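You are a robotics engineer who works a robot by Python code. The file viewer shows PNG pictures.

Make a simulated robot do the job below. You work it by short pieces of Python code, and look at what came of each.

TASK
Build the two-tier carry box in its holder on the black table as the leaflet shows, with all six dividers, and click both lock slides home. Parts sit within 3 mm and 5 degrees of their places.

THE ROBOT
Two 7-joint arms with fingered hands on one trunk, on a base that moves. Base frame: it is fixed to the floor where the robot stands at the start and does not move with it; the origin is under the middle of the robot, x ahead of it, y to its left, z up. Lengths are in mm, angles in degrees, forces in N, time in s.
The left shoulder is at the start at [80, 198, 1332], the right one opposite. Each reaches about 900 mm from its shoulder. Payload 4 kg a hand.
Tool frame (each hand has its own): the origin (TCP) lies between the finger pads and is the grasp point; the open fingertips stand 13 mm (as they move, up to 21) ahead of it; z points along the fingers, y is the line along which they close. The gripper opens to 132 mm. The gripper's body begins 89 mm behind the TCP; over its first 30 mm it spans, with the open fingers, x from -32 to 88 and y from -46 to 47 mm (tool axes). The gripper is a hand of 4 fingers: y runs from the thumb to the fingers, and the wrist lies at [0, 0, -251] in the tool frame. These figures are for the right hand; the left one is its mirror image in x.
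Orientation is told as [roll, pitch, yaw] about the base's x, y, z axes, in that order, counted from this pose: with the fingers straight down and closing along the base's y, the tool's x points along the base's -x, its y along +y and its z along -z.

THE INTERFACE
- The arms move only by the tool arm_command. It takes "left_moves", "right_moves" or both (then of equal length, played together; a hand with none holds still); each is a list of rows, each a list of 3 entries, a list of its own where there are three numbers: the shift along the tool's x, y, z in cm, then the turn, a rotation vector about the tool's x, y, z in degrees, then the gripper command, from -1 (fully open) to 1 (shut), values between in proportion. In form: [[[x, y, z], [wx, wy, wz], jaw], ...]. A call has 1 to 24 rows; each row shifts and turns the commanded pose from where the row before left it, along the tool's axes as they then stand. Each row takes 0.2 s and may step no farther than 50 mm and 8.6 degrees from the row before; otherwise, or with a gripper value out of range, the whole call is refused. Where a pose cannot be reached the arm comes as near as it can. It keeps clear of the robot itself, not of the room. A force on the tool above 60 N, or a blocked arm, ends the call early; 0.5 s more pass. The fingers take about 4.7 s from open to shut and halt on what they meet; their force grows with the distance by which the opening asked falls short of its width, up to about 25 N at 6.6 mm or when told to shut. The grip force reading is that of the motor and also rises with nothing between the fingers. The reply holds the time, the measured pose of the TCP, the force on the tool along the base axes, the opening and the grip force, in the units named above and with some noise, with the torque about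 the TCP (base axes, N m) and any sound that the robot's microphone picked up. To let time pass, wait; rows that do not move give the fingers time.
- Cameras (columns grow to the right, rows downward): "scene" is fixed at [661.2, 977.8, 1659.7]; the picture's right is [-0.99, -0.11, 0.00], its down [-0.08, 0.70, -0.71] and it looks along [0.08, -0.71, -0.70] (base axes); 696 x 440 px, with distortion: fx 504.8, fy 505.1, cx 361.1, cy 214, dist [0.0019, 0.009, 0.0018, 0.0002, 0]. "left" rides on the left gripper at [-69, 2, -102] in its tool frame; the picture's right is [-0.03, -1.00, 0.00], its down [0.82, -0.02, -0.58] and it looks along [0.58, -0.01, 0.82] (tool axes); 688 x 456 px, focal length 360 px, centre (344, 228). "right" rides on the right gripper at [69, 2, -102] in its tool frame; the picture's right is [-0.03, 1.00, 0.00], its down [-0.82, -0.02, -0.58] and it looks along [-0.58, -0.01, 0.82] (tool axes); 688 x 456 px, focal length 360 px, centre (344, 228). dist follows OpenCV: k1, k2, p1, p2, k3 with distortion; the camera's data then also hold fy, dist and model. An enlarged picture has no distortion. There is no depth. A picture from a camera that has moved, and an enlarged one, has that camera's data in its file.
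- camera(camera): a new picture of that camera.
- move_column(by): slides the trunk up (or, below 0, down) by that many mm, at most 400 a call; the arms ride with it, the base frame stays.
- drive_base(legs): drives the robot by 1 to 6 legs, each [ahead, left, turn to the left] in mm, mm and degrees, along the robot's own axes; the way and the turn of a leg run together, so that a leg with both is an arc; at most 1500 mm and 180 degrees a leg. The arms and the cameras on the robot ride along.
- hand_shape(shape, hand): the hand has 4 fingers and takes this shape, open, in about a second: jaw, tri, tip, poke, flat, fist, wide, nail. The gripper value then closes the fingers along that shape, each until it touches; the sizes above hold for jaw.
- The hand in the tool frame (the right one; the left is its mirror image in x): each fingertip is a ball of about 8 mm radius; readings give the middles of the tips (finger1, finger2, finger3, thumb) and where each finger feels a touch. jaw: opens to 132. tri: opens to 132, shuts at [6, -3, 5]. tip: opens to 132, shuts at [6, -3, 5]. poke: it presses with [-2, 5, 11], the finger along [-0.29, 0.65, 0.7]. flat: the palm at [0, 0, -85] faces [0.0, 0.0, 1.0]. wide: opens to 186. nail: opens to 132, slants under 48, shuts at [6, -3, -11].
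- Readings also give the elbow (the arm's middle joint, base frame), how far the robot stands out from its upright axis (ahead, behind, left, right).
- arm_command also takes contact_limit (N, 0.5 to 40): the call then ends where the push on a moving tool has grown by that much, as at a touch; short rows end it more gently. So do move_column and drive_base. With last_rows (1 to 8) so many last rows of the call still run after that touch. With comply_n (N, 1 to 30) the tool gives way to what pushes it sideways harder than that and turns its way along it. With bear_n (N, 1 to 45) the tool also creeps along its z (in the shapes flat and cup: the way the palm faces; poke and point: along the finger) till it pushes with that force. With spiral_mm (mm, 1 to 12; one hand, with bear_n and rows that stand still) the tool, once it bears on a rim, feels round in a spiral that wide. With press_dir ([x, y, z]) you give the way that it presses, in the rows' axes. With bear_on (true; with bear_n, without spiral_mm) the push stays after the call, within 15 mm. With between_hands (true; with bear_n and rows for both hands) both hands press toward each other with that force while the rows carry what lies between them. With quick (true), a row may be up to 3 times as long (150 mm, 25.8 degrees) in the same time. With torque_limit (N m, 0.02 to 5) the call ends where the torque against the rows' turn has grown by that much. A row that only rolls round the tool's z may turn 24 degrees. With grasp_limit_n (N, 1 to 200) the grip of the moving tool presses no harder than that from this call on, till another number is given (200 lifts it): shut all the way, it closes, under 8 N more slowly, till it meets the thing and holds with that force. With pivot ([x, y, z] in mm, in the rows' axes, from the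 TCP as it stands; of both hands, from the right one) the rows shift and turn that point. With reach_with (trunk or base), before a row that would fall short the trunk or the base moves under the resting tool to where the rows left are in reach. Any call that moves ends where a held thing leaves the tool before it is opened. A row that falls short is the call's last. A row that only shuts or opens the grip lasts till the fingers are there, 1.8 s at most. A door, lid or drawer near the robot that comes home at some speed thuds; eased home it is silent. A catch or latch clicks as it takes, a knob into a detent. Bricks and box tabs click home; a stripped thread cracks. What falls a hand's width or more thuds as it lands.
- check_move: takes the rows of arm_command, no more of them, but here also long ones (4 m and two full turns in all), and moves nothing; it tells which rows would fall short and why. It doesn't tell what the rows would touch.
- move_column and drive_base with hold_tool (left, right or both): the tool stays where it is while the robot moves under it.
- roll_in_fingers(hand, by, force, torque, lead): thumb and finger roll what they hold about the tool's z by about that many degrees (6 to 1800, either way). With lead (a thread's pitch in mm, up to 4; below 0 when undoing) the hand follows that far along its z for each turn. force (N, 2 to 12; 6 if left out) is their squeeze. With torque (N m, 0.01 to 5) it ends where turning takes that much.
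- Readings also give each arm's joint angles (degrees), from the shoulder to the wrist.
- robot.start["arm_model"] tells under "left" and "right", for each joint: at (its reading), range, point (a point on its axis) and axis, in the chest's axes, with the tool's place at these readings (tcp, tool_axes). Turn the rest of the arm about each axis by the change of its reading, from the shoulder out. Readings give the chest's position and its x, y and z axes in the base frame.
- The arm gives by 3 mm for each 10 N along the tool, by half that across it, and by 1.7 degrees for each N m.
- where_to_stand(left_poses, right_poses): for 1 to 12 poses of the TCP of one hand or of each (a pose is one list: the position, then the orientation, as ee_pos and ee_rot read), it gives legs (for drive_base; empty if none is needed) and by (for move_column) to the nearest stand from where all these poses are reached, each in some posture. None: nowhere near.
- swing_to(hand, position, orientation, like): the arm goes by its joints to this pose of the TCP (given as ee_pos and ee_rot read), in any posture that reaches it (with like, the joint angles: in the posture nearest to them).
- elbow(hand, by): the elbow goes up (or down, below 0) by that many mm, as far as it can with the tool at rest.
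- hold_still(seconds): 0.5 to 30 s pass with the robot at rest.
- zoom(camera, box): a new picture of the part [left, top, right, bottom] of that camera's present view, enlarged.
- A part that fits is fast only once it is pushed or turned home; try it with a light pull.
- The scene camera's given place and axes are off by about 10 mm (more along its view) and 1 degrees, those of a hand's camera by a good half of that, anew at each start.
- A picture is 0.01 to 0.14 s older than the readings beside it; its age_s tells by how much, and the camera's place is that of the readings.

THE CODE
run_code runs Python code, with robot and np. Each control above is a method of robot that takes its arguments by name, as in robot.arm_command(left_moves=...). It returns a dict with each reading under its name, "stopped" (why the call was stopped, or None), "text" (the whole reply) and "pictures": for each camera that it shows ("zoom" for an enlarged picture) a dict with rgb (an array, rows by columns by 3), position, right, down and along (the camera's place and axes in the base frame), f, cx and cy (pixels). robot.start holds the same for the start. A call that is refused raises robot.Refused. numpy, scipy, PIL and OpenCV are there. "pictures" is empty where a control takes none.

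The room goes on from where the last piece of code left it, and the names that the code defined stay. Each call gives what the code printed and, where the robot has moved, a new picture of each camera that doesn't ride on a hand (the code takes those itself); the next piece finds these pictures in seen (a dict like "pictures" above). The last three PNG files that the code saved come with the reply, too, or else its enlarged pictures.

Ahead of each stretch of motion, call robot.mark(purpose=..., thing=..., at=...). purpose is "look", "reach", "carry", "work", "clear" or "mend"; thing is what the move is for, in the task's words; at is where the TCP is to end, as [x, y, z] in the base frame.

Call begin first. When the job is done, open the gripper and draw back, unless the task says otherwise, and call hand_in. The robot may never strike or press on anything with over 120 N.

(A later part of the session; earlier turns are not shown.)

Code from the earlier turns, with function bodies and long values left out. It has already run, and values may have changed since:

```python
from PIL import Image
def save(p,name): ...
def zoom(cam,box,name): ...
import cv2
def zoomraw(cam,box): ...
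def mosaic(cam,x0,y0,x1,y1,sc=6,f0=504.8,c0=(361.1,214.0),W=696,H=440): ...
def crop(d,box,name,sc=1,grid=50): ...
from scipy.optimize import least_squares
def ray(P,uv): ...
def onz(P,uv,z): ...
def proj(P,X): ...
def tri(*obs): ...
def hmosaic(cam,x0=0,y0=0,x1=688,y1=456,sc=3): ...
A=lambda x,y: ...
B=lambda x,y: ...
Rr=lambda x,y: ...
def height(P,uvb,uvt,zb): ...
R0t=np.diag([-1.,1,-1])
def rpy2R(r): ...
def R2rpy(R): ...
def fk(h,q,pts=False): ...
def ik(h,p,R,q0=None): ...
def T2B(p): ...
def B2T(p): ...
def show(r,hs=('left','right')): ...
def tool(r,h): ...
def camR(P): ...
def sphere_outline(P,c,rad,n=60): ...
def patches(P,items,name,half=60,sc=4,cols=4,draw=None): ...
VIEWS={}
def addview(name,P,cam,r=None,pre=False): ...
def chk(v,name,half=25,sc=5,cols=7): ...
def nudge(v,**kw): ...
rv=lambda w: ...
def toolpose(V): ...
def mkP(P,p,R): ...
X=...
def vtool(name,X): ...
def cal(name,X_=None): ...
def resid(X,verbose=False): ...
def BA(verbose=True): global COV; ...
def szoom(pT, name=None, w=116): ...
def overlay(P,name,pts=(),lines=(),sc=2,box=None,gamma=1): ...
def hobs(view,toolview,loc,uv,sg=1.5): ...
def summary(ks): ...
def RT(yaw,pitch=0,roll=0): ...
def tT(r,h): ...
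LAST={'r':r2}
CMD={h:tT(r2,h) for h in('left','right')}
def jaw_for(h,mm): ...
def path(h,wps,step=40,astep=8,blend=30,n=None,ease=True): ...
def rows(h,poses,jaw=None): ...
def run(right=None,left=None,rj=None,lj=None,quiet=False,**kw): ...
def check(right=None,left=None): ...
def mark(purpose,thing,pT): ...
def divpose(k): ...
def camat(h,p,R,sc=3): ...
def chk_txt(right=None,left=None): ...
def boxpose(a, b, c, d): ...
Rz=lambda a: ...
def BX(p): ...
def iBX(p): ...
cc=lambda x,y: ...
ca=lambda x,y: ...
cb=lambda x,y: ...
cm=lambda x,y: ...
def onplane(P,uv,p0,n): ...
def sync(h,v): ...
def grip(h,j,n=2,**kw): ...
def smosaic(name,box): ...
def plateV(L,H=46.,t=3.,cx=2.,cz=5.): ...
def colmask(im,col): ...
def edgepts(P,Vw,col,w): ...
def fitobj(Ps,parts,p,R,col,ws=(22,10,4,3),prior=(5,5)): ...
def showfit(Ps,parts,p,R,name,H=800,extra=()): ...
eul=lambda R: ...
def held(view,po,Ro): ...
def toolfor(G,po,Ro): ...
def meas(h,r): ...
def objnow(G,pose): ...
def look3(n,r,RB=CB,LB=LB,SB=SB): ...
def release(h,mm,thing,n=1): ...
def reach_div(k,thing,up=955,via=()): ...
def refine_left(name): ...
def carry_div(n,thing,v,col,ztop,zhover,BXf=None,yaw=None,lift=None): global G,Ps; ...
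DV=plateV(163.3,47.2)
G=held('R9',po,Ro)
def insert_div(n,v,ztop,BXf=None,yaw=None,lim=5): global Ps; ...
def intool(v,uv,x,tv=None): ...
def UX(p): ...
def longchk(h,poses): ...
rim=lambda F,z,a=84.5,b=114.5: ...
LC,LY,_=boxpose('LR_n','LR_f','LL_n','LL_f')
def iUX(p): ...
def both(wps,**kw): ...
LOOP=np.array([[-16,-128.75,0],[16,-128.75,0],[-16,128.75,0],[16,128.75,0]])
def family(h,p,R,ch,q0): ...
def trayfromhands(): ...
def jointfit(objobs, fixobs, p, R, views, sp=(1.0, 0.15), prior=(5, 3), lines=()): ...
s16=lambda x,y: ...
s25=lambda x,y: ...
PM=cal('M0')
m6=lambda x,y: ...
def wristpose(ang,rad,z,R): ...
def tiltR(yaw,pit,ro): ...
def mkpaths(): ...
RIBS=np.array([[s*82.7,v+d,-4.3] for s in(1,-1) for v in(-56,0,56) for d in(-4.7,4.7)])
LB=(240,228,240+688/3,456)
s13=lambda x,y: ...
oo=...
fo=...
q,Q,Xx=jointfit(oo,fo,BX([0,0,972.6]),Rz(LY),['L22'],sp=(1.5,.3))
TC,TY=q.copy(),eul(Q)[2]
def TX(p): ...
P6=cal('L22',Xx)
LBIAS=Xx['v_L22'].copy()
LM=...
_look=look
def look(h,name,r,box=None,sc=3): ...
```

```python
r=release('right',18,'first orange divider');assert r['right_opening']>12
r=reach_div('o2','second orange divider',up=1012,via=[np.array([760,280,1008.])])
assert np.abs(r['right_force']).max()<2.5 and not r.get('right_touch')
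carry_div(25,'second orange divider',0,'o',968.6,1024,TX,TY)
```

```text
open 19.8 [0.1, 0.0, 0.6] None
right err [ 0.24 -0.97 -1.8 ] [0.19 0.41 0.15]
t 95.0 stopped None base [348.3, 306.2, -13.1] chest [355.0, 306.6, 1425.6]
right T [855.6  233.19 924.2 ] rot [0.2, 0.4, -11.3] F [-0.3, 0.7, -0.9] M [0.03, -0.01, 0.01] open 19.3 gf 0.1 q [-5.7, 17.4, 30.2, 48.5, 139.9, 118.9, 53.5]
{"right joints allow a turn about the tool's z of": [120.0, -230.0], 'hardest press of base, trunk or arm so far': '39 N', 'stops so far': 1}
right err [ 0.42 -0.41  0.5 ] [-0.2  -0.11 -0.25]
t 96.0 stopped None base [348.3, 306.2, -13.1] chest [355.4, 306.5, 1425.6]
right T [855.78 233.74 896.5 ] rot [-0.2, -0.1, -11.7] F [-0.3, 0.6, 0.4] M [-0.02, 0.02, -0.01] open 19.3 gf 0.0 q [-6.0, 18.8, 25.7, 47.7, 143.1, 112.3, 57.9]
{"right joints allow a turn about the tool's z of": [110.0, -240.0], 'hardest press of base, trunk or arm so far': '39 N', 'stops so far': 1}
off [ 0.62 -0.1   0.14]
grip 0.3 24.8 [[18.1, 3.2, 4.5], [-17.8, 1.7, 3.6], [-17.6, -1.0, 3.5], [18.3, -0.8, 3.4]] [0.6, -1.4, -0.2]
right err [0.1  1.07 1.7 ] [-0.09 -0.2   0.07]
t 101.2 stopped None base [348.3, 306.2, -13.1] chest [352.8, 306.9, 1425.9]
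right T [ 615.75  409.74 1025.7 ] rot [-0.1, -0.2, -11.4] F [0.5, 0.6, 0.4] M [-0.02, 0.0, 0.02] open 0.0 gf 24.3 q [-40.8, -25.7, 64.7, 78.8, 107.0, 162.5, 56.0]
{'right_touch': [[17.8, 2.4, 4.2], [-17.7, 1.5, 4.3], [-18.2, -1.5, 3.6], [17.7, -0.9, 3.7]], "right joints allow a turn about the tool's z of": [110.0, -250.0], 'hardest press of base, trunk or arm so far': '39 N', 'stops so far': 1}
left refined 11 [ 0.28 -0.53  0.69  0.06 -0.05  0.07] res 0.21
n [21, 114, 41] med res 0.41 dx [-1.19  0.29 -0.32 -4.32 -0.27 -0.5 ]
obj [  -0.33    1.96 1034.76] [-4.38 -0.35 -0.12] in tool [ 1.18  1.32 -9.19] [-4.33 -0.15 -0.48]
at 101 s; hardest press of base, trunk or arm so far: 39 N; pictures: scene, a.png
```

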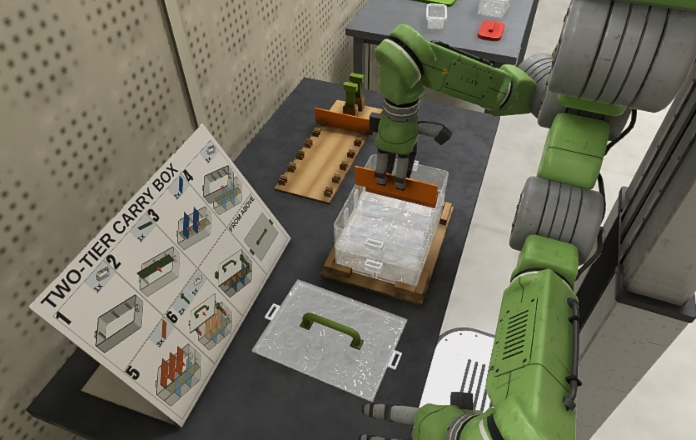

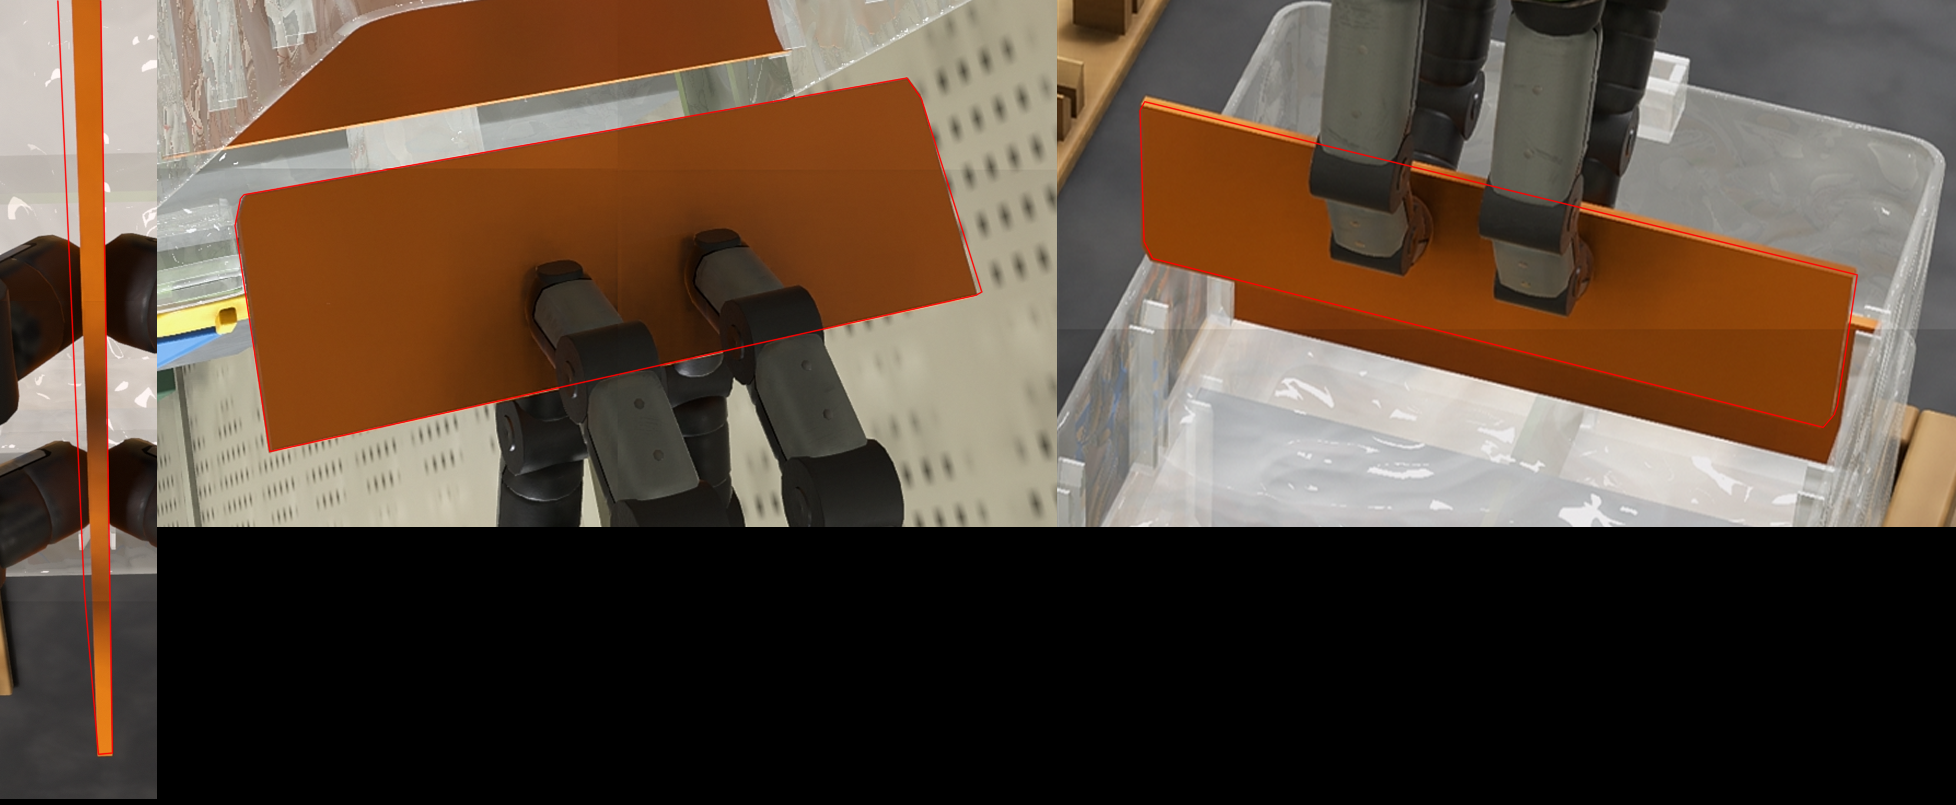

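```python
def colmask(im,col):
    hsv=cv2.cvtColor(cv2.GaussianBlur(im,(0,0),.7),cv2.COLOR_RGB2HSV).astype(int);h,s,v=hsv[...,0],hsv[...,1],hsv[...,2]
    return {'g':(h>28)&(h<50)&(s>110)&(v>28),'b':(h>92)&(h<118)&(s>110)&(v>28),'o':(h>3)&(h<22)&(s>140)&(v>50)}[col]
def fitheld(views,parts,p,R,col,ws=(14,7,4,3),prior=(3,1.5),free=(0,)):
    # like fitobj, but the hand views listed in free may shift a little too
    if not isinstance(parts,list): parts=[parts]
    x=np.zeros(6+6*len(free))
    W=lambda x,Vm:Vm@(rv(x[3:6])@R).T+p+x[:3]
    def cams(x):
        Xx=dict(X)
        for k,i in enumerate(free): Xx['v_'+views[i]]=x[6+6*k:12+6*k]
        return [cal(v,Xx) for v in views]
    for w in ws:
        C=cams(x);E=[(k,Vm,edgepts(C[k],W(x,Vm),col,w)) for k in range(len(C)) for Vm in parts]
        E=[(k,Vm,np.array([a[0] for a in e]),np.array([a[1] for a in e]),np.array([a[2] for a in e])) for k,Vm,e in E if e]
        def f(x):
            C=cams(x);o=[x[:3]/prior[0],x[3:6]/prior[1],x[6:]/np.tile([.3,.3,.3,.04,.04,.04],len(free))]
            for k,Vm,I,J,Q in E:
                uv=proj(C[k],W(x,Vm));d=uv[J]-uv[I];d/=np.linalg.norm(d,axis=1)[:,None];e=Q-uv[I];o.append(d[:,0]*e[:,1]-d[:,1]*e[:,0])
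            return np.concatenate(o)
        s=least_squares(f,x,loss='soft_l1',f_scale=max(w/4,1));x=s.x
    print('n',[len(e[2]) for e in E],'med res %.2f'%np.median(np.abs(s.fun)),'dx',x)
    return p+x[:3],rv(x[3:6])@R,cams(x)
def refit(n):
    global G
    pt,Rl=CMD['right']
    po,Ro,C=fitheld([c+str(n) for c in'RLS'],DV,pt+Rl@[0.5,.3,-9.5],Rl@R0t,'o')
    G=held('R%s'%n,po,Ro);print('obj',(po-TX([0,0,0]))@Rz(TY),eul(Rz(TY).T@Ro),'in tool',G[0],eul(R0t@G[1]))
    showfit(C,DV,po,Ro,'a.png',extra=TX(RIBS+[0,0,TC[2]]))
DV=plateV(163.0,47.0)
refit(25)
```

```text
n [33, 135, 53] med res 0.21 dx [-0.52 -1.09 -0.35 -0.94 -0.16 -0.49  0.01 -2.05 -0.13  0.    0.    0.03]
obj [  -0.19   -0.13 1034.72] [-1.   -0.34 -0.12] in tool [ 1.06 -0.77 -9.15] [-0.95 -0.13 -0.48]
at 101 s; hardest press of base, trunk or arm so far: 39 N; pictures: a.png
```

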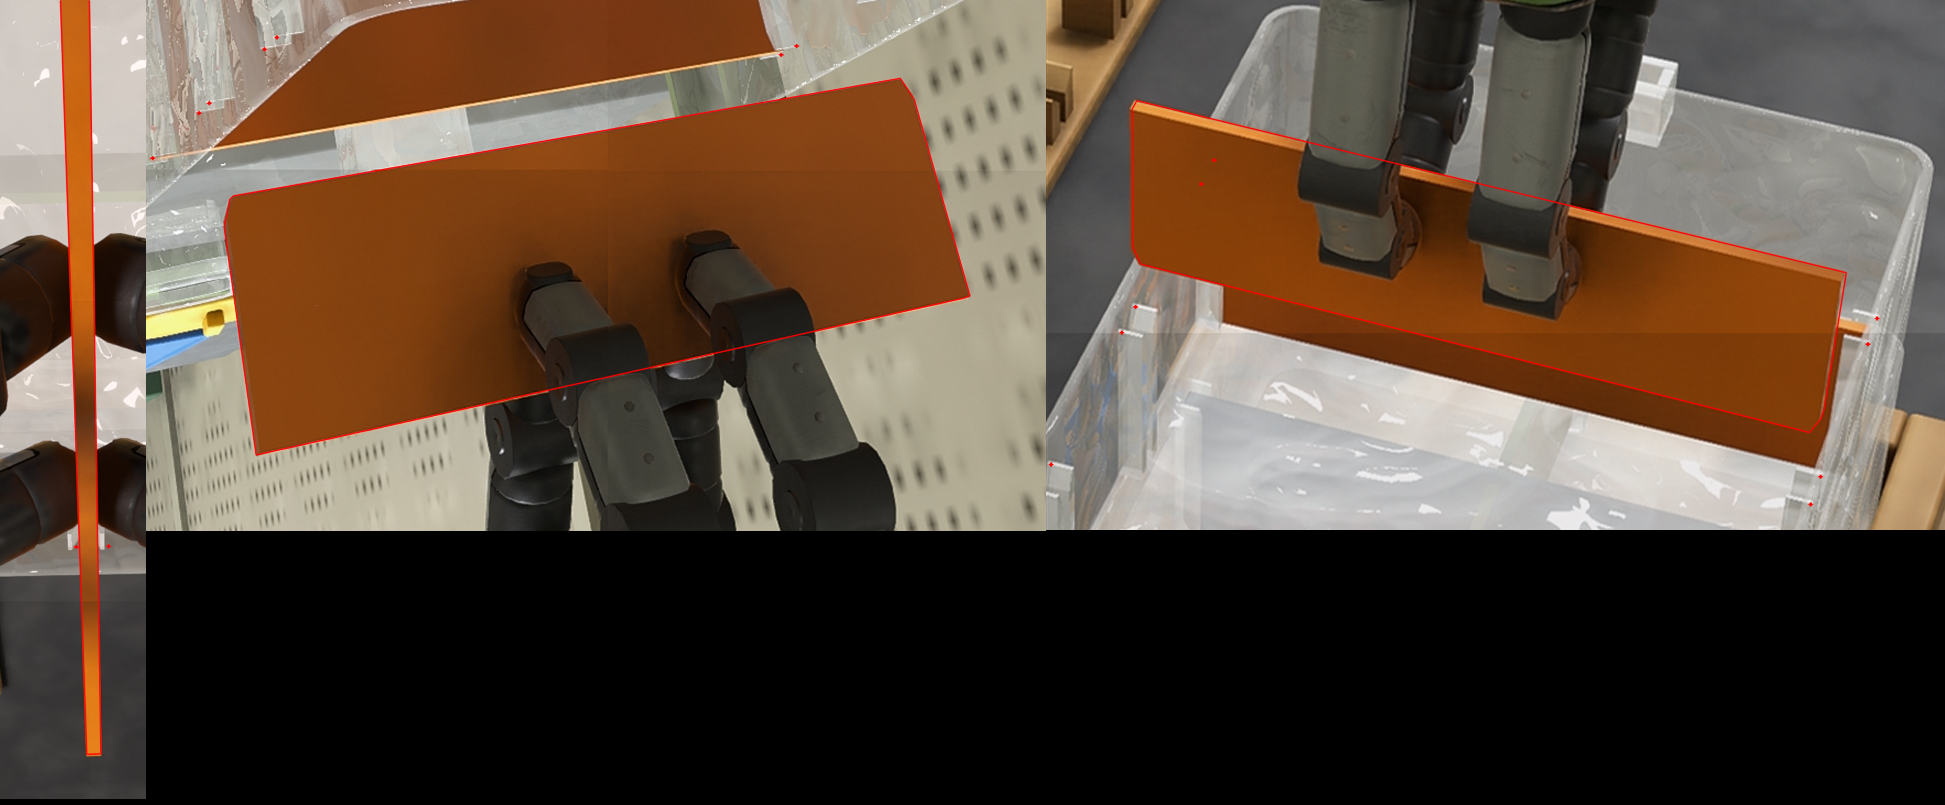

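```python
insert_div(26,-0.7,968.0,TX,TY)
```

```text
obj [  -0.14   -1.6  1027.43] [-0.07  0.2   0.01] [-0.6, -0.1, 0.2]
right err [-0.71  0.37  2.14] [ 0.15 -0.02 -0.01]
t 105.8 stopped stopped in row 14 (right hand): the force on the tool changed by as much as was asked; the commanded pose now lies on the row's line, as far along as the tool got base [348.3, 306.2, -13.1] chest [352.9, 307.3, 1430.9]
right T [615.93 410.3  959.8 ] rot [1.1, 0.1, -11.3] F [0.4, -0.3, 1.7] M [0.0, 0.04, 0.01] open 0.4 gf 25.2 q [-40.2, -22.0, 49.3, 82.6, 126.6, 140.4, 74.3]
{'right_touch': [[18.1, 2.3, 3.8], [-17.6, 2.0, 4.0], [-18.0, -1.6, 4.0], [18.4, -1.1, 4.0]], "right joints allow a turn about the tool's z of": [110.0, -260.0], 'hardest press of base, trunk or arm so far': '39 N', 'stops so far': 1, 'stopped in row 14 (right hand)': "the force on the tool changed by as much as was asked; the commanded pose now lies on the row's line, as far along as the tool got"}
obj [ -0.31  -0.38 968.51] [ 0.12 -0.14 -0.03]
at 106 s; hardest press of base, trunk or arm so far: 39 N; pictures: scene, a.png
```

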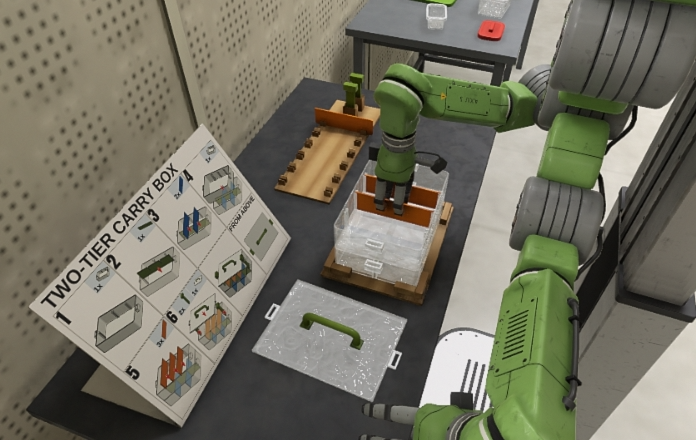

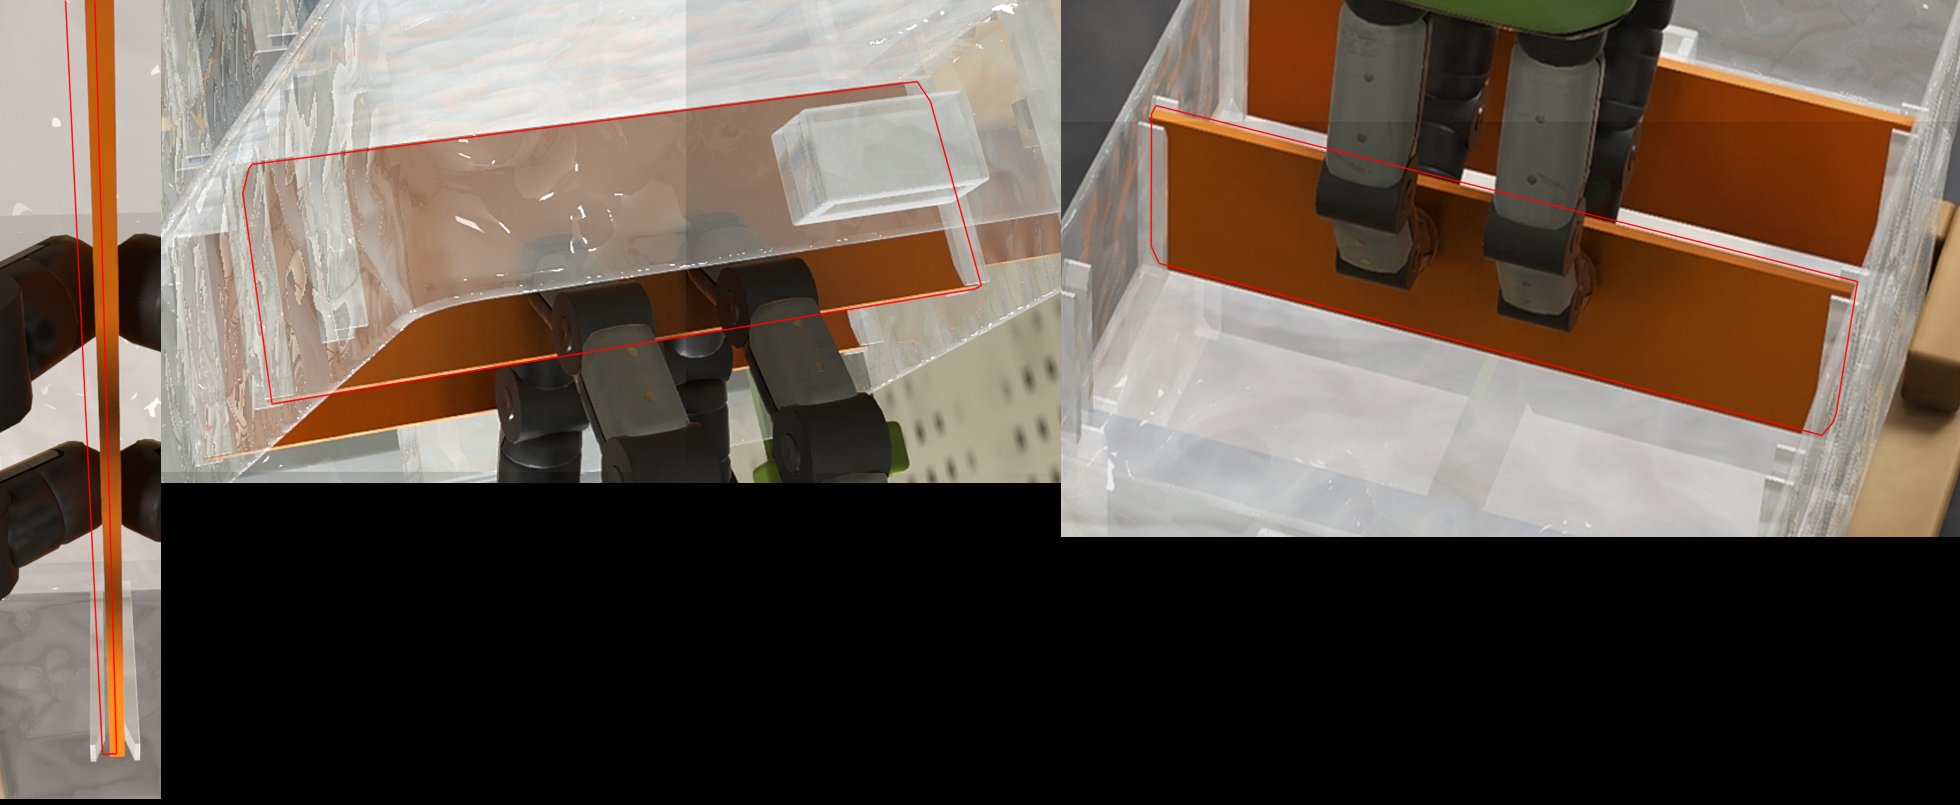

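```python
def rbox(a,b,z0,z1,r=3):
    d=np.array([[np.cos(e)*np.cos(t),np.cos(e)*np.sin(t),np.sin(e)] for e in np.radians([0,30,60]) for t in np.radians([0,30,60,90])]+[[0,0,1]])
    return np.vstack([(np.array([a-r,b-r,(z1-z0)/2-r])+r*d)*[sx,sy,sz]+[0,0,(z0+z1)/2] for sx in(1,-1) for sy in(1,-1) for sz in(1,-1)])
c3=lambda x,y:(1950+x/3-.3,150+y/3-.3)
print('s1 top',tri((PM,c3(458,345)),(cal('R2'),(892,1070)),(cal('R17'),(1045,1318))),'s2 top',tri((PM,c3(570,184)),(cal('R2'),(748,1076)),(cal('R17'),(839,1317))))
n=Rz(1.45)[:,1];s1=np.array([860.2,34.9,0]);s2=np.array([861.5,-15.1,0])
f=lambda uv,s,off:((onplane(PM,uv,s+off*n,n)-s)@Rz(1.45)).round(1)
print('shaft',[f(c3(*p),s1,2.5) for p in((373,466),(527,495),(373,735),(527,775))],'head',[f(c3(*p),s1,8) for p in((326,440),(548,495),(326,350))],'socket',[f(c3(*p),s1,10) for p in((317,741),(544,790))])
print('clip',[f(A(*p),np.array([852.6,334.8,0]),7) for p in((167,734),(211,743),(442,804),(486,814))])
HEAD=rbox(17,9,-22,0);SHAFT=np.array([[x,y,z] for x in(-12,12) for y in(-2.5,2.5) for z in(-22,-72)])
for s in(s1,s2):
    po,Ro,C=fitheld(['R17','R2','M0','R16'],[HEAD,SHAFT],s+[0,0,974],Rz(1.45),'g',free=(0,3));print(po,eul(Ro))
    showfit(C,[HEAD,SHAFT],po,Ro,'a.png' if s is s1 else 'b.png',H=700)
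```

```text
s1 top (array([859.94,  33.4 , 964.39]), [0.12, 0.39, 0.45]) s2 top (array([861.23, -13.76, 964.4 ]), [0.25, 0.65, 0.62])
shaft [array([ 11.5,   2.5, 944.3]), array([-12.4,   2.5, 944.7]), array([ 12.2,   2.5, 898.2]), array([-12.3,   2.5, 896.9])] head [array([ 16.6,   8. , 950.8]), array([-17.6,   8. , 949.1]), array([ 16.3,   8. , 965.6])] socket [array([ 18.3,  10. , 900.5]), array([-17.7,  10. , 900.2])]
clip [array([ 67.1,   7. , 872.9]), array([ 48. ,   7. , 874.1]), array([-49.3,   7. , 872.7]), array([-67.5,   7. , 873.3])]
n [45, 46, 32, 19, 9, 23, 36, 38] med res 0.44 dx [ 1.13 -2.53 -7.33  1.28  0.86 -0.08 -1.66 -0.27 -0.41 -0.03  0.02 -0.02 -0.04 -0.09 -0.91  0.01  0.02  0.01]
[861.33  32.37 966.67] [1.3  0.83 1.38]
n [22, 27, 25, 25, 11, 14, 47, 43] med res 0.69 dx [ 1.09 -0.25 -6.75 -1.03  0.22  0.01 -0.59 -0.29 -2.75 -0.02  0.03 -0.01 -0.4  -0.28 -0.11  0.01  0.01 -0.01]
[862.59 -15.35 967.25] [-1.02  0.25  1.46]
at 106 s; hardest press of base, trunk or arm so far: 39 N; pictures: a.png, b.png
```

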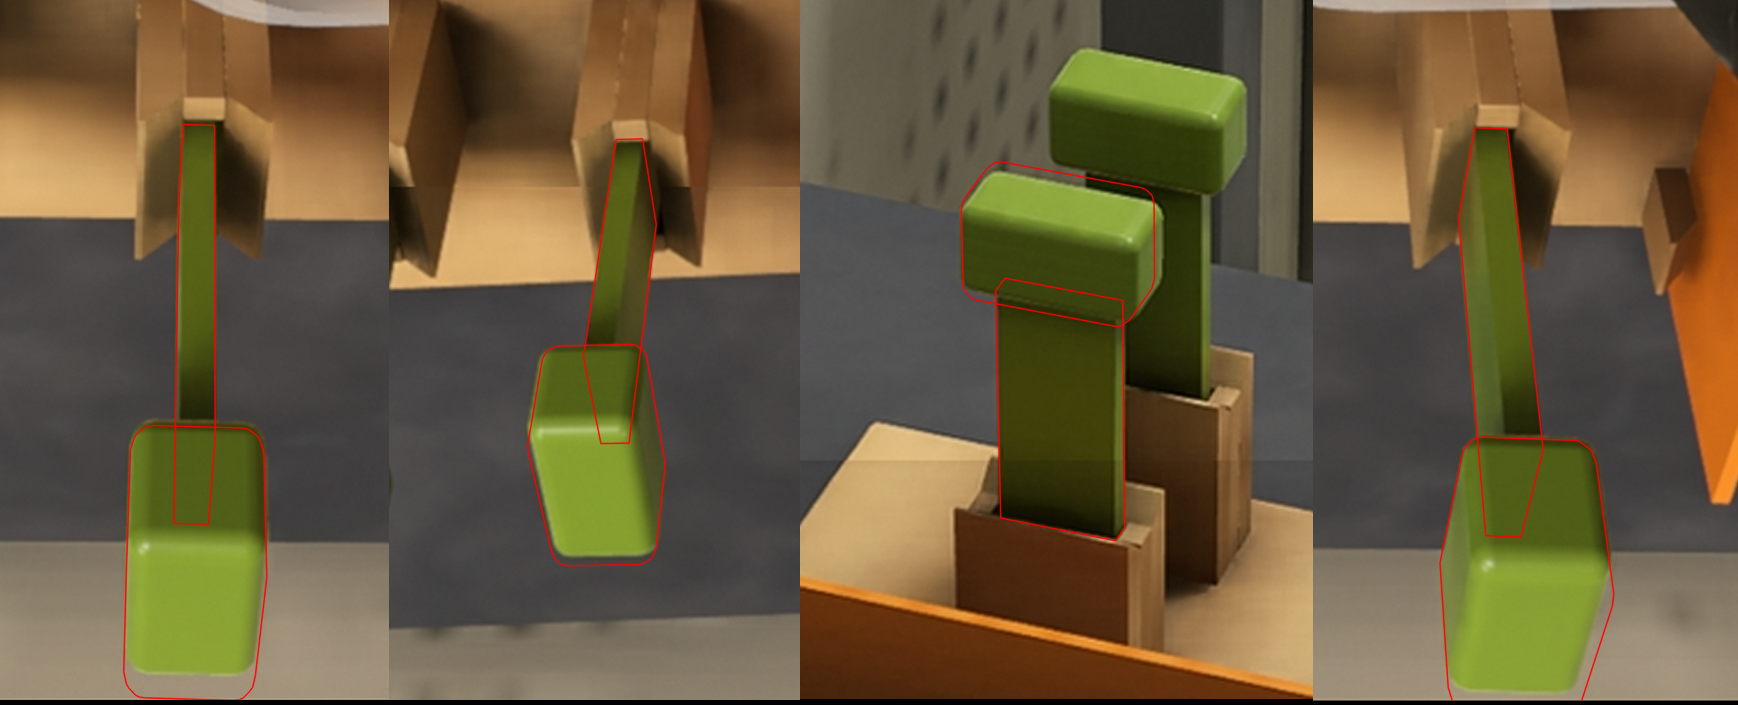

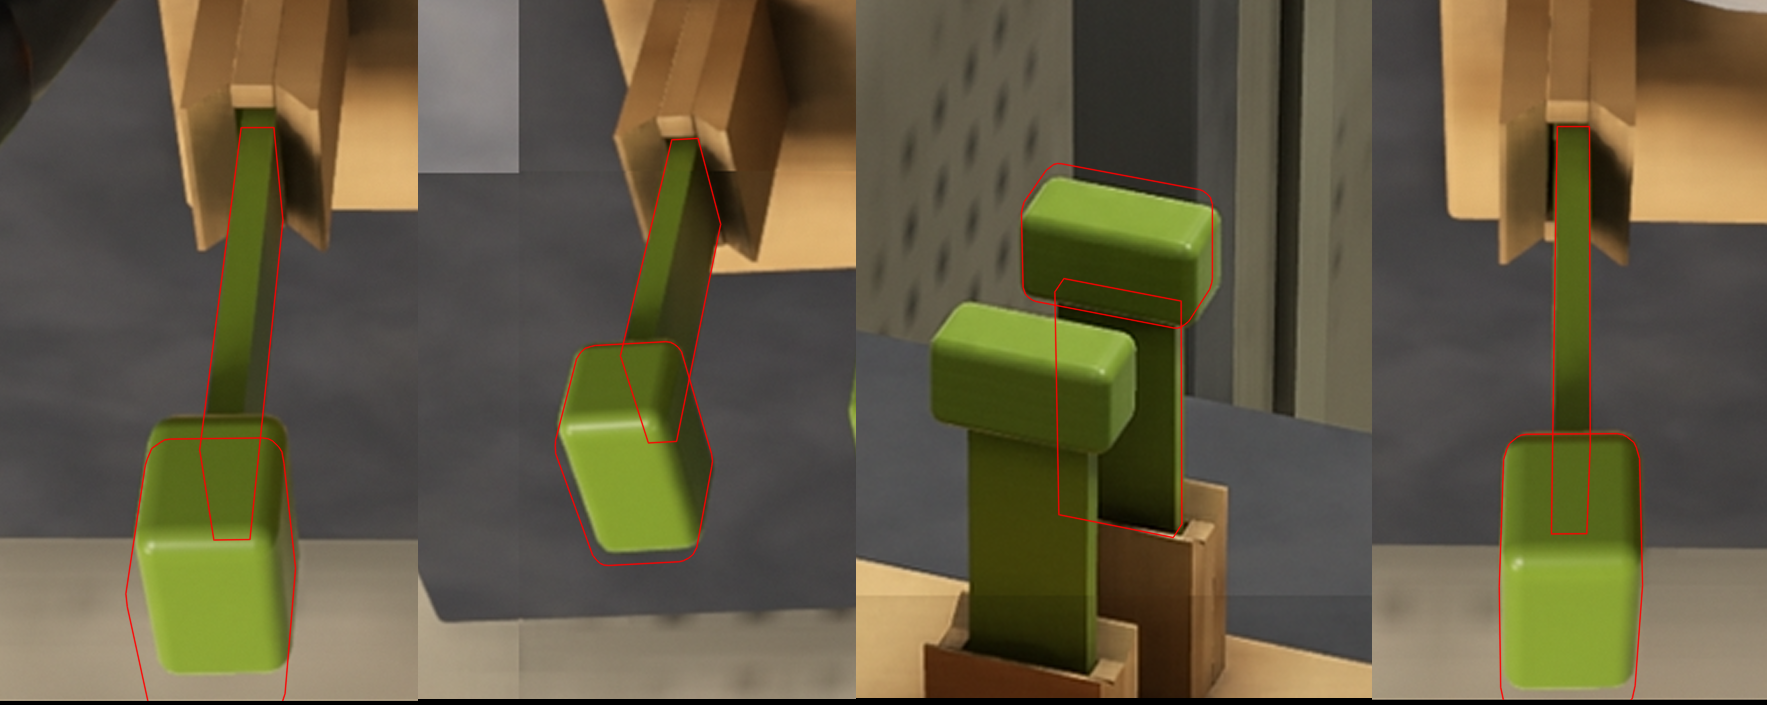

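```python
gp,gy=divpose('o3');Rg=RT(gy+.3,pitch=-12);g=np.array([gp[0],gp[1],895.5])+Rz(gy)@[-42,-.7,0]
def mk():
    p0,Ra=CMD['right']
    return path('right',[(np.r_[p0[:2],1012],Ra),(np.array([785,255,1008.]),RT(gy,pitch=-6)),(g-Rg[:,2]*62+[0,6,0],Rg),(g-Rg[:,2]*33,Rg)],step=36,blend=25)
pr=mk();t=chk_txt(pr+[(g,Rg)]);print(t);assert t==['every row is in reach']
CH=B2T(LAST['r']['chest position']);qr=np.array(LAST['r']['right_joint angles'])
print([family('right',p,R,CH,ik('right',p-CH,R,qr)[0]) for p,R in pr[6::2]])
r=release('right',17,'second orange divider');assert r['right_opening']>12
mark('reach','third orange divider',g)
r=run(mk());assert not r['stopped'];CMD['right']=meas('right',r)
P=look('right','R27',r);overlay(P,'a.png',sc=.7)
P=szoom([840,70,940]);overlay(P,'b.png',sc=2)
```

```text
['every row is in reach']
[(-16, -30, 0), (-8, -20, 30), (1, -25, 25), (10, -20, 25), (14, -15, 25)]
open 17.9 [0.1, -0.7, -0.7] None
right err [-0.75 -0.84 -0.38] [0.09 0.2  0.04]
t 110.6 stopped None base [348.3, 306.2, -13.1] chest [352.6, 306.3, 1429.7]
right T [809.69  82.28 927.4 ] rot [0.1, -11.8, -11.6] F [-0.6, -0.1, 0.3] M [0.02, 0.02, 0.01] open 17.3 gf 0.1 q [14.1, -4.1, 38.1, 68.4, 147.4, 110.9, 38.7]
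{"right joints allow a turn about the tool's z of": [130.0, -210.0], 'hardest press of base, trunk or arm so far': '39 N', 'stops so far': 1}
at 111 s; hardest press of base, trunk or arm so far: 39 N; pictures: scene, a.png, b.png
```

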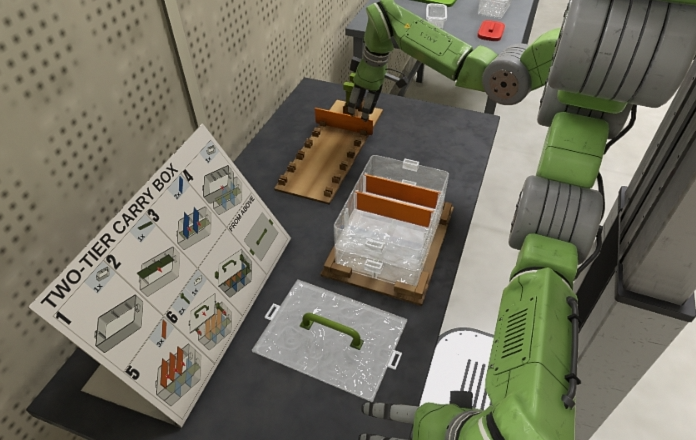

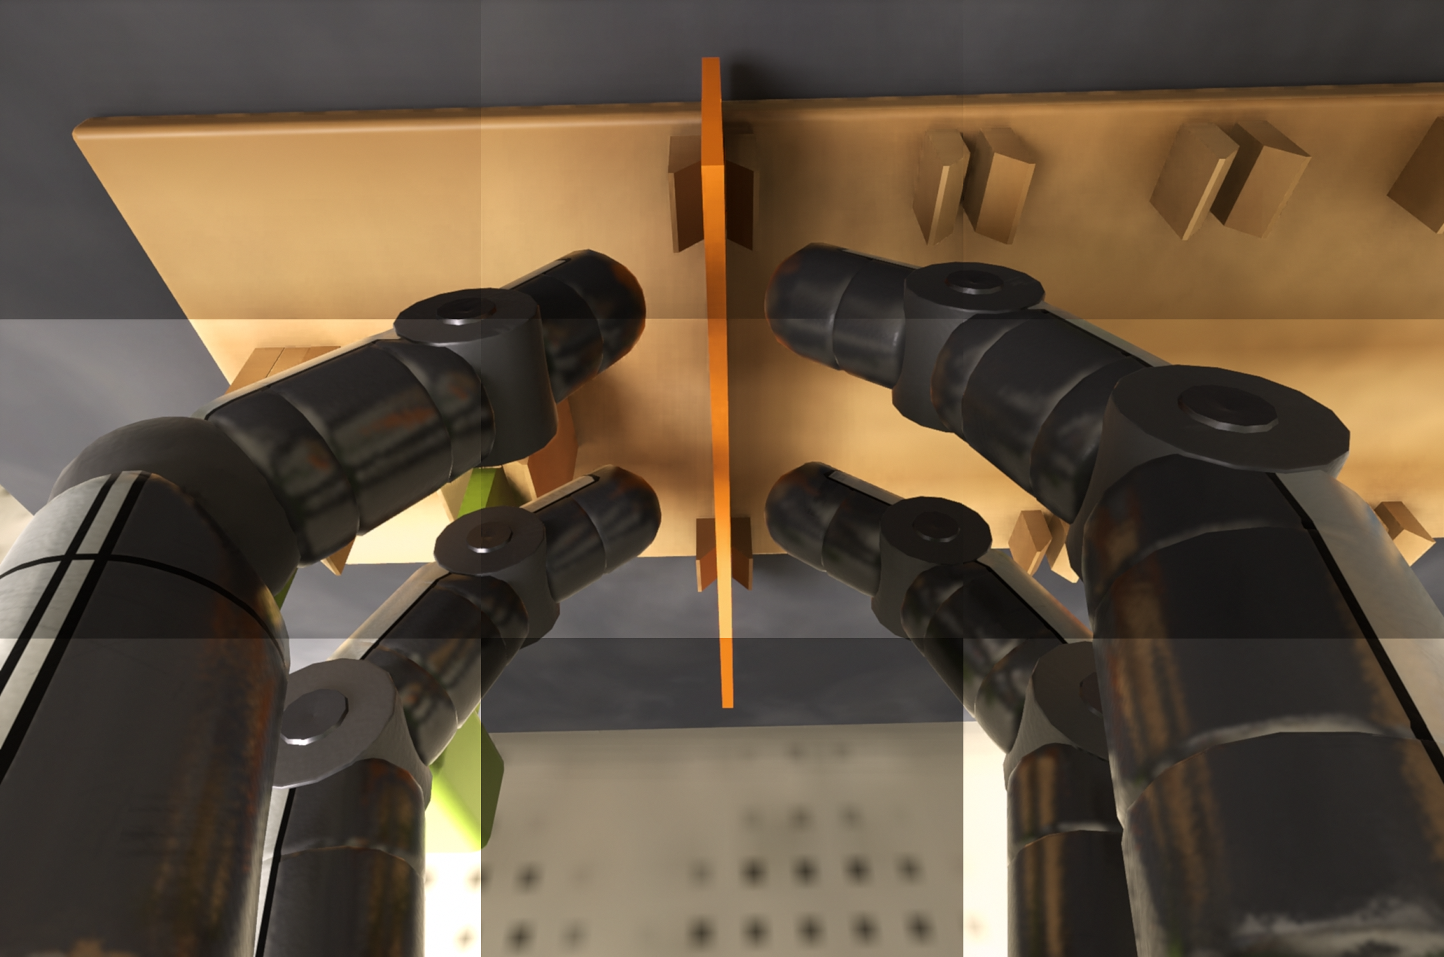

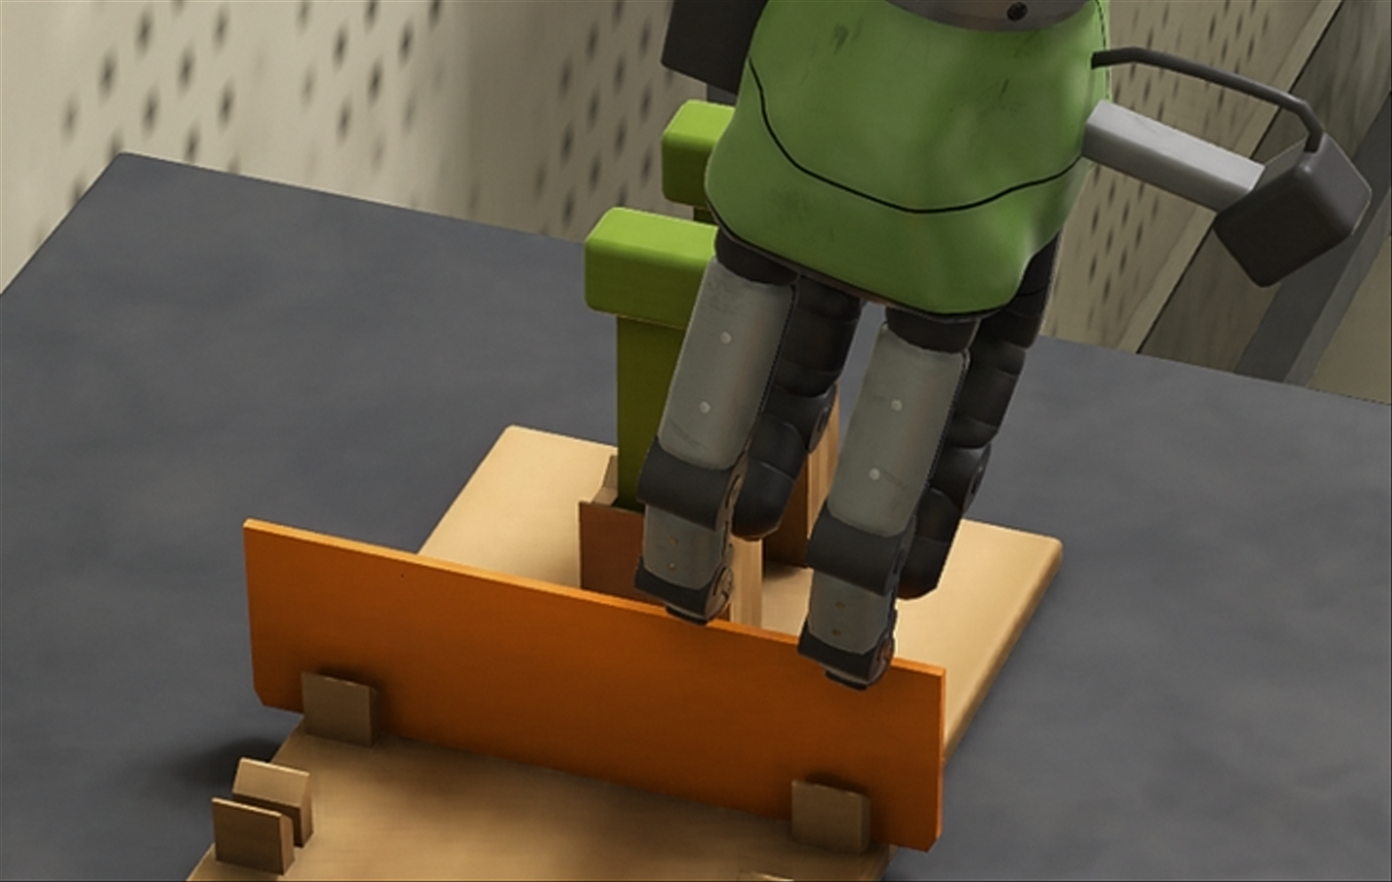

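```python
r=run(path('right',[(g,Rg)],n=4));assert not r['stopped'] and np.abs(r['right_force']).max()<2.5 and not r.get('right_touch')
CMD['right']=meas('right',r)
r=grip('right',1,n=1);assert r['right_finger_force']>15
p0,Ra=CMD['right'];G=(Ra.T@(gp-p0),Ra.T@Rz(gy))
th,Rh=toolfor(G,TX([0,56,1034]),Rz(TY))
mark('carry','third orange divider',th-[0,0,66])
pr=path('right',[(p0+[-4,0,34],Ra),(np.array([805,230,1020.]),Ra),(np.array([750,330,1038.]),Rh),(th+[0,0,12],Rh),(th,Rh)],step=34,blend=16)
t=chk_txt(pr);assert t==['every row is in reach'],t
r=run(pr);assert not r['stopped']
Ps=look3(28,r,LB=LB,SB=(335,130,443,260));refine_left('L28');sync('right','R28')
po,Ro,C=fitheld(['R28','L28','S28'],DV,*objnow(G,CMD['right']),'o')
G=held('R28',po,Ro);print('obj',(po-TX([0,0,0]))@Rz(TY),eul(Rz(TY).T@Ro))
showfit(C,DV,po,Ro,'a.png',extra=TX(RIBS+[0,0,TC[2]]))
```

```text
right err [-0.05  0.44  0.2 ] [-0.09 -0.1  -0.  ]
t 111.9 stopped None base [348.3, 306.2, -13.1] chest [352.3, 306.2, 1429.7]
right T [817.25  83.75 895.7 ] rot [-0.1, -12.1, -11.6] F [-0.3, 0.1, 0.9] M [-0.03, 0.0, 0.0] open 17.3 gf 0.0 q [13.6, -1.3, 33.1, 65.6, 150.8, 103.2, 42.6]
{"right joints allow a turn about the tool's z of": [130.0, -220.0], 'hardest press of base, trunk or arm so far': '39 N', 'stops so far': 1}
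right err [-0.14  0.3  -0.2 ] [0.01 0.12 0.02]
t 113.0 stopped None base [348.3, 306.2, -13.1] chest [352.2, 306.4, 1429.7]
right T [817.13  83.83 895.6 ] rot [-0.1, -12.1, -11.6] F [0.6, 1.2, 0.0] M [0.06, 0.04, -0.04] open 0.0 gf 25.4 q [13.6, -1.3, 33.1, 65.5, 150.8, 103.1, 42.6]
{'left_mean force': [0.12, -0.15, -0.05], 'right_mean force': [-0.26, 0.25, 0.15], 'right_touch': [[18.1, 2.9, 4.8], [-18.0, 2.2, 5.0], [-17.6, -0.8, 4.7], [17.9, -0.8, 5.5]], "right joints allow a turn about the tool's z of": [130.0, -220.0], 'hardest press of base, trunk or arm so far': '39 N', 'stops so far': 1}
right err [-1.6  -1.27  0.11] [-0.18  0.01 -0.16]
t 117.1 stopped None base [348.3, 306.2, -13.1] chest [351.9, 307.3, 1430.1]
right T [ 570.54  462.77 1024.5 ] rot [-0.3, -12.2, -11.6] F [-1.0, -0.6, -0.7] M [0.01, 0.01, -0.01] open 0.0 gf 25.6 q [-59.5, -26.9, 57.6, 88.2, 109.4, 146.7, 83.8]
{'right_touch': [[17.9, 2.1, 5.2], [-18.4, 2.0, 4.5], [-17.9, -1.3, 4.6], [18.0, -0.8, 4.9]], "right joints allow a turn about the tool's z of": [100.0, -270.0], 'hardest press of base, trunk or arm so far': '39 N', 'stops so far': 1}
left refined 10 [ 0.47 -0.55  0.46  0.05 -0.06  0.04] res 0.26
n [125, 141, 33] med res 0.26 dx [-0.71  0.45  2.23 -1.3  -0.64 -0.09  0.09  0.1   0.45 -0.   -0.01 -0.02]
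obj [  -1.6    54.69 1036.06] [-1.51 -0.65 -0.24]
at 117 s; hardest press of base, trunk or arm so far: 39 N; pictures: scene, a.png
```

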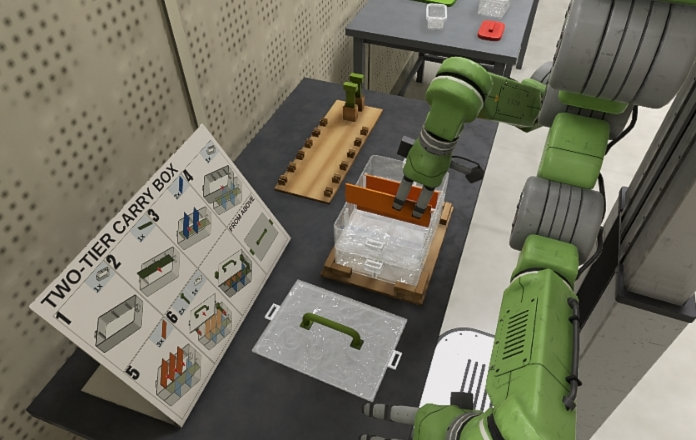

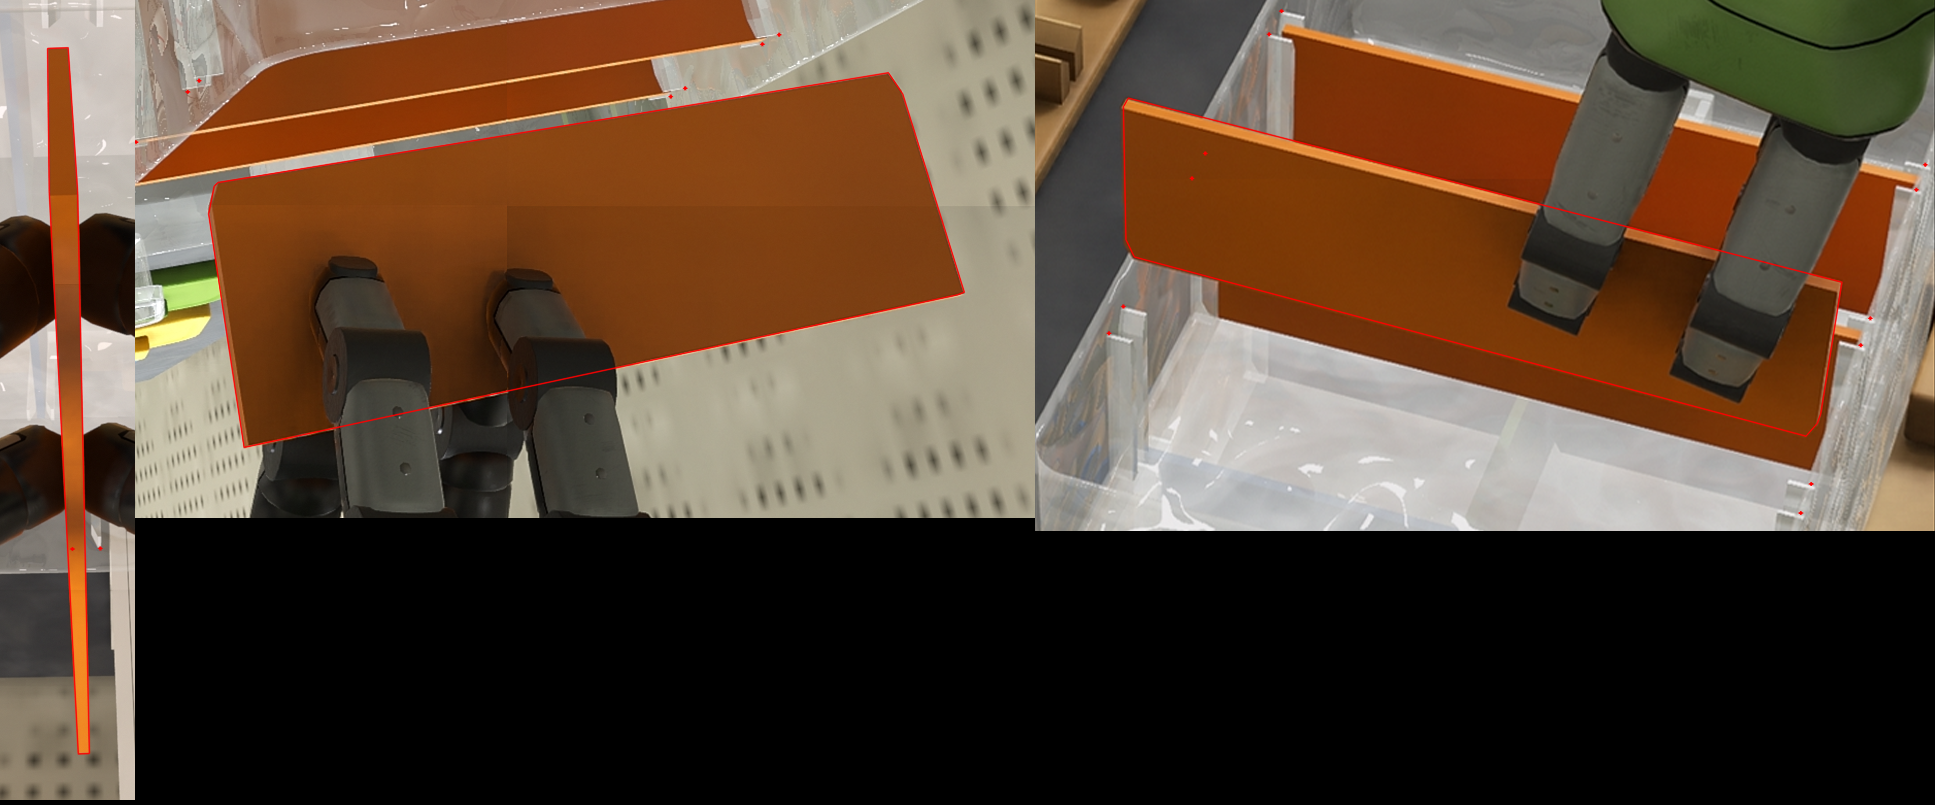

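```python
SB=(335,140,443,270)
insert_div(29,56,968.4,TX,TY)
print(LAST['r']['trunk travel left (down, up)'])
DC,DY,_=boxpose('dN_r','dN_l','dF_r','dF_l');DY+=90;print(DC,DY,_)
n=Rz(DY)[:,1]
f=lambda P,uv:((onplane(P,uv,DC,n)-DC)@Rz(DY)).round(1)
print('handle',[f(cal('R6'),uv) for uv in((920,1219),(920,1266),(746,1210),(789,1200),(1073,1200),(1114,1205))],[f(PM,B(*uv)) for uv in((600,983),(590,1027))])
print('foot',tri((PM,B(782,1104)),(cal('L3'),(1216,175)))[0]-DC)
```

```text
obj [   0.47   57.29 1027.41] [0.17 0.01 0.21] [-0.1, 0.1, -0.6]
right err [-1.34  0.2   1.82] [ 0.27 -0.07  0.11]
t 121.0 stopped None base [348.3, 306.2, -13.1] chest [351.6, 307.3, 1430.2]
right T [571.38 463.99 957.6 ] rot [1.5, -11.7, -11.6] F [0.3, 0.5, 1.7] M [-0.04, -0.01, -0.07] open 0.0 gf 24.4 q [-58.2, -22.1, 40.7, 92.7, 124.0, 129.8, 96.8]
{'right_touch': [[17.9, 2.0, 5.4], [-17.4, 2.7, 3.5], [-18.0, -0.6, 4.3], [17.7, -0.9, 4.2]], "right joints allow a turn about the tool's z of": [80.0, -280.0], 'hardest press of base, trunk or arm so far': '39 N', 'stops so far': 1}
obj [ -0.65  56.19 969.19] [ 0.28 -0.13  0.12]
[-840.0, 0.0]
[640.94 670.65 860.84] -2.2005413317038602 258.7480811391532
handle [array([ 3. , -0. , 26.2]), array([ 2. , -0. , 40.2]), array([55.8,  0. , 24. ]), array([43.4,  0. , 20.7]), array([-43.8,  -0. ,  19.7]), array([-56.4,  -0. ,  21.2])] [array([-5.4,  0. , 47.5]), array([-1.2,  0. , 21.1])]
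foot [-59.48  -7.17   1.96]
at 121 s; hardest press of base, trunk or arm so far: 39 N; pictures: scene, a.png
```

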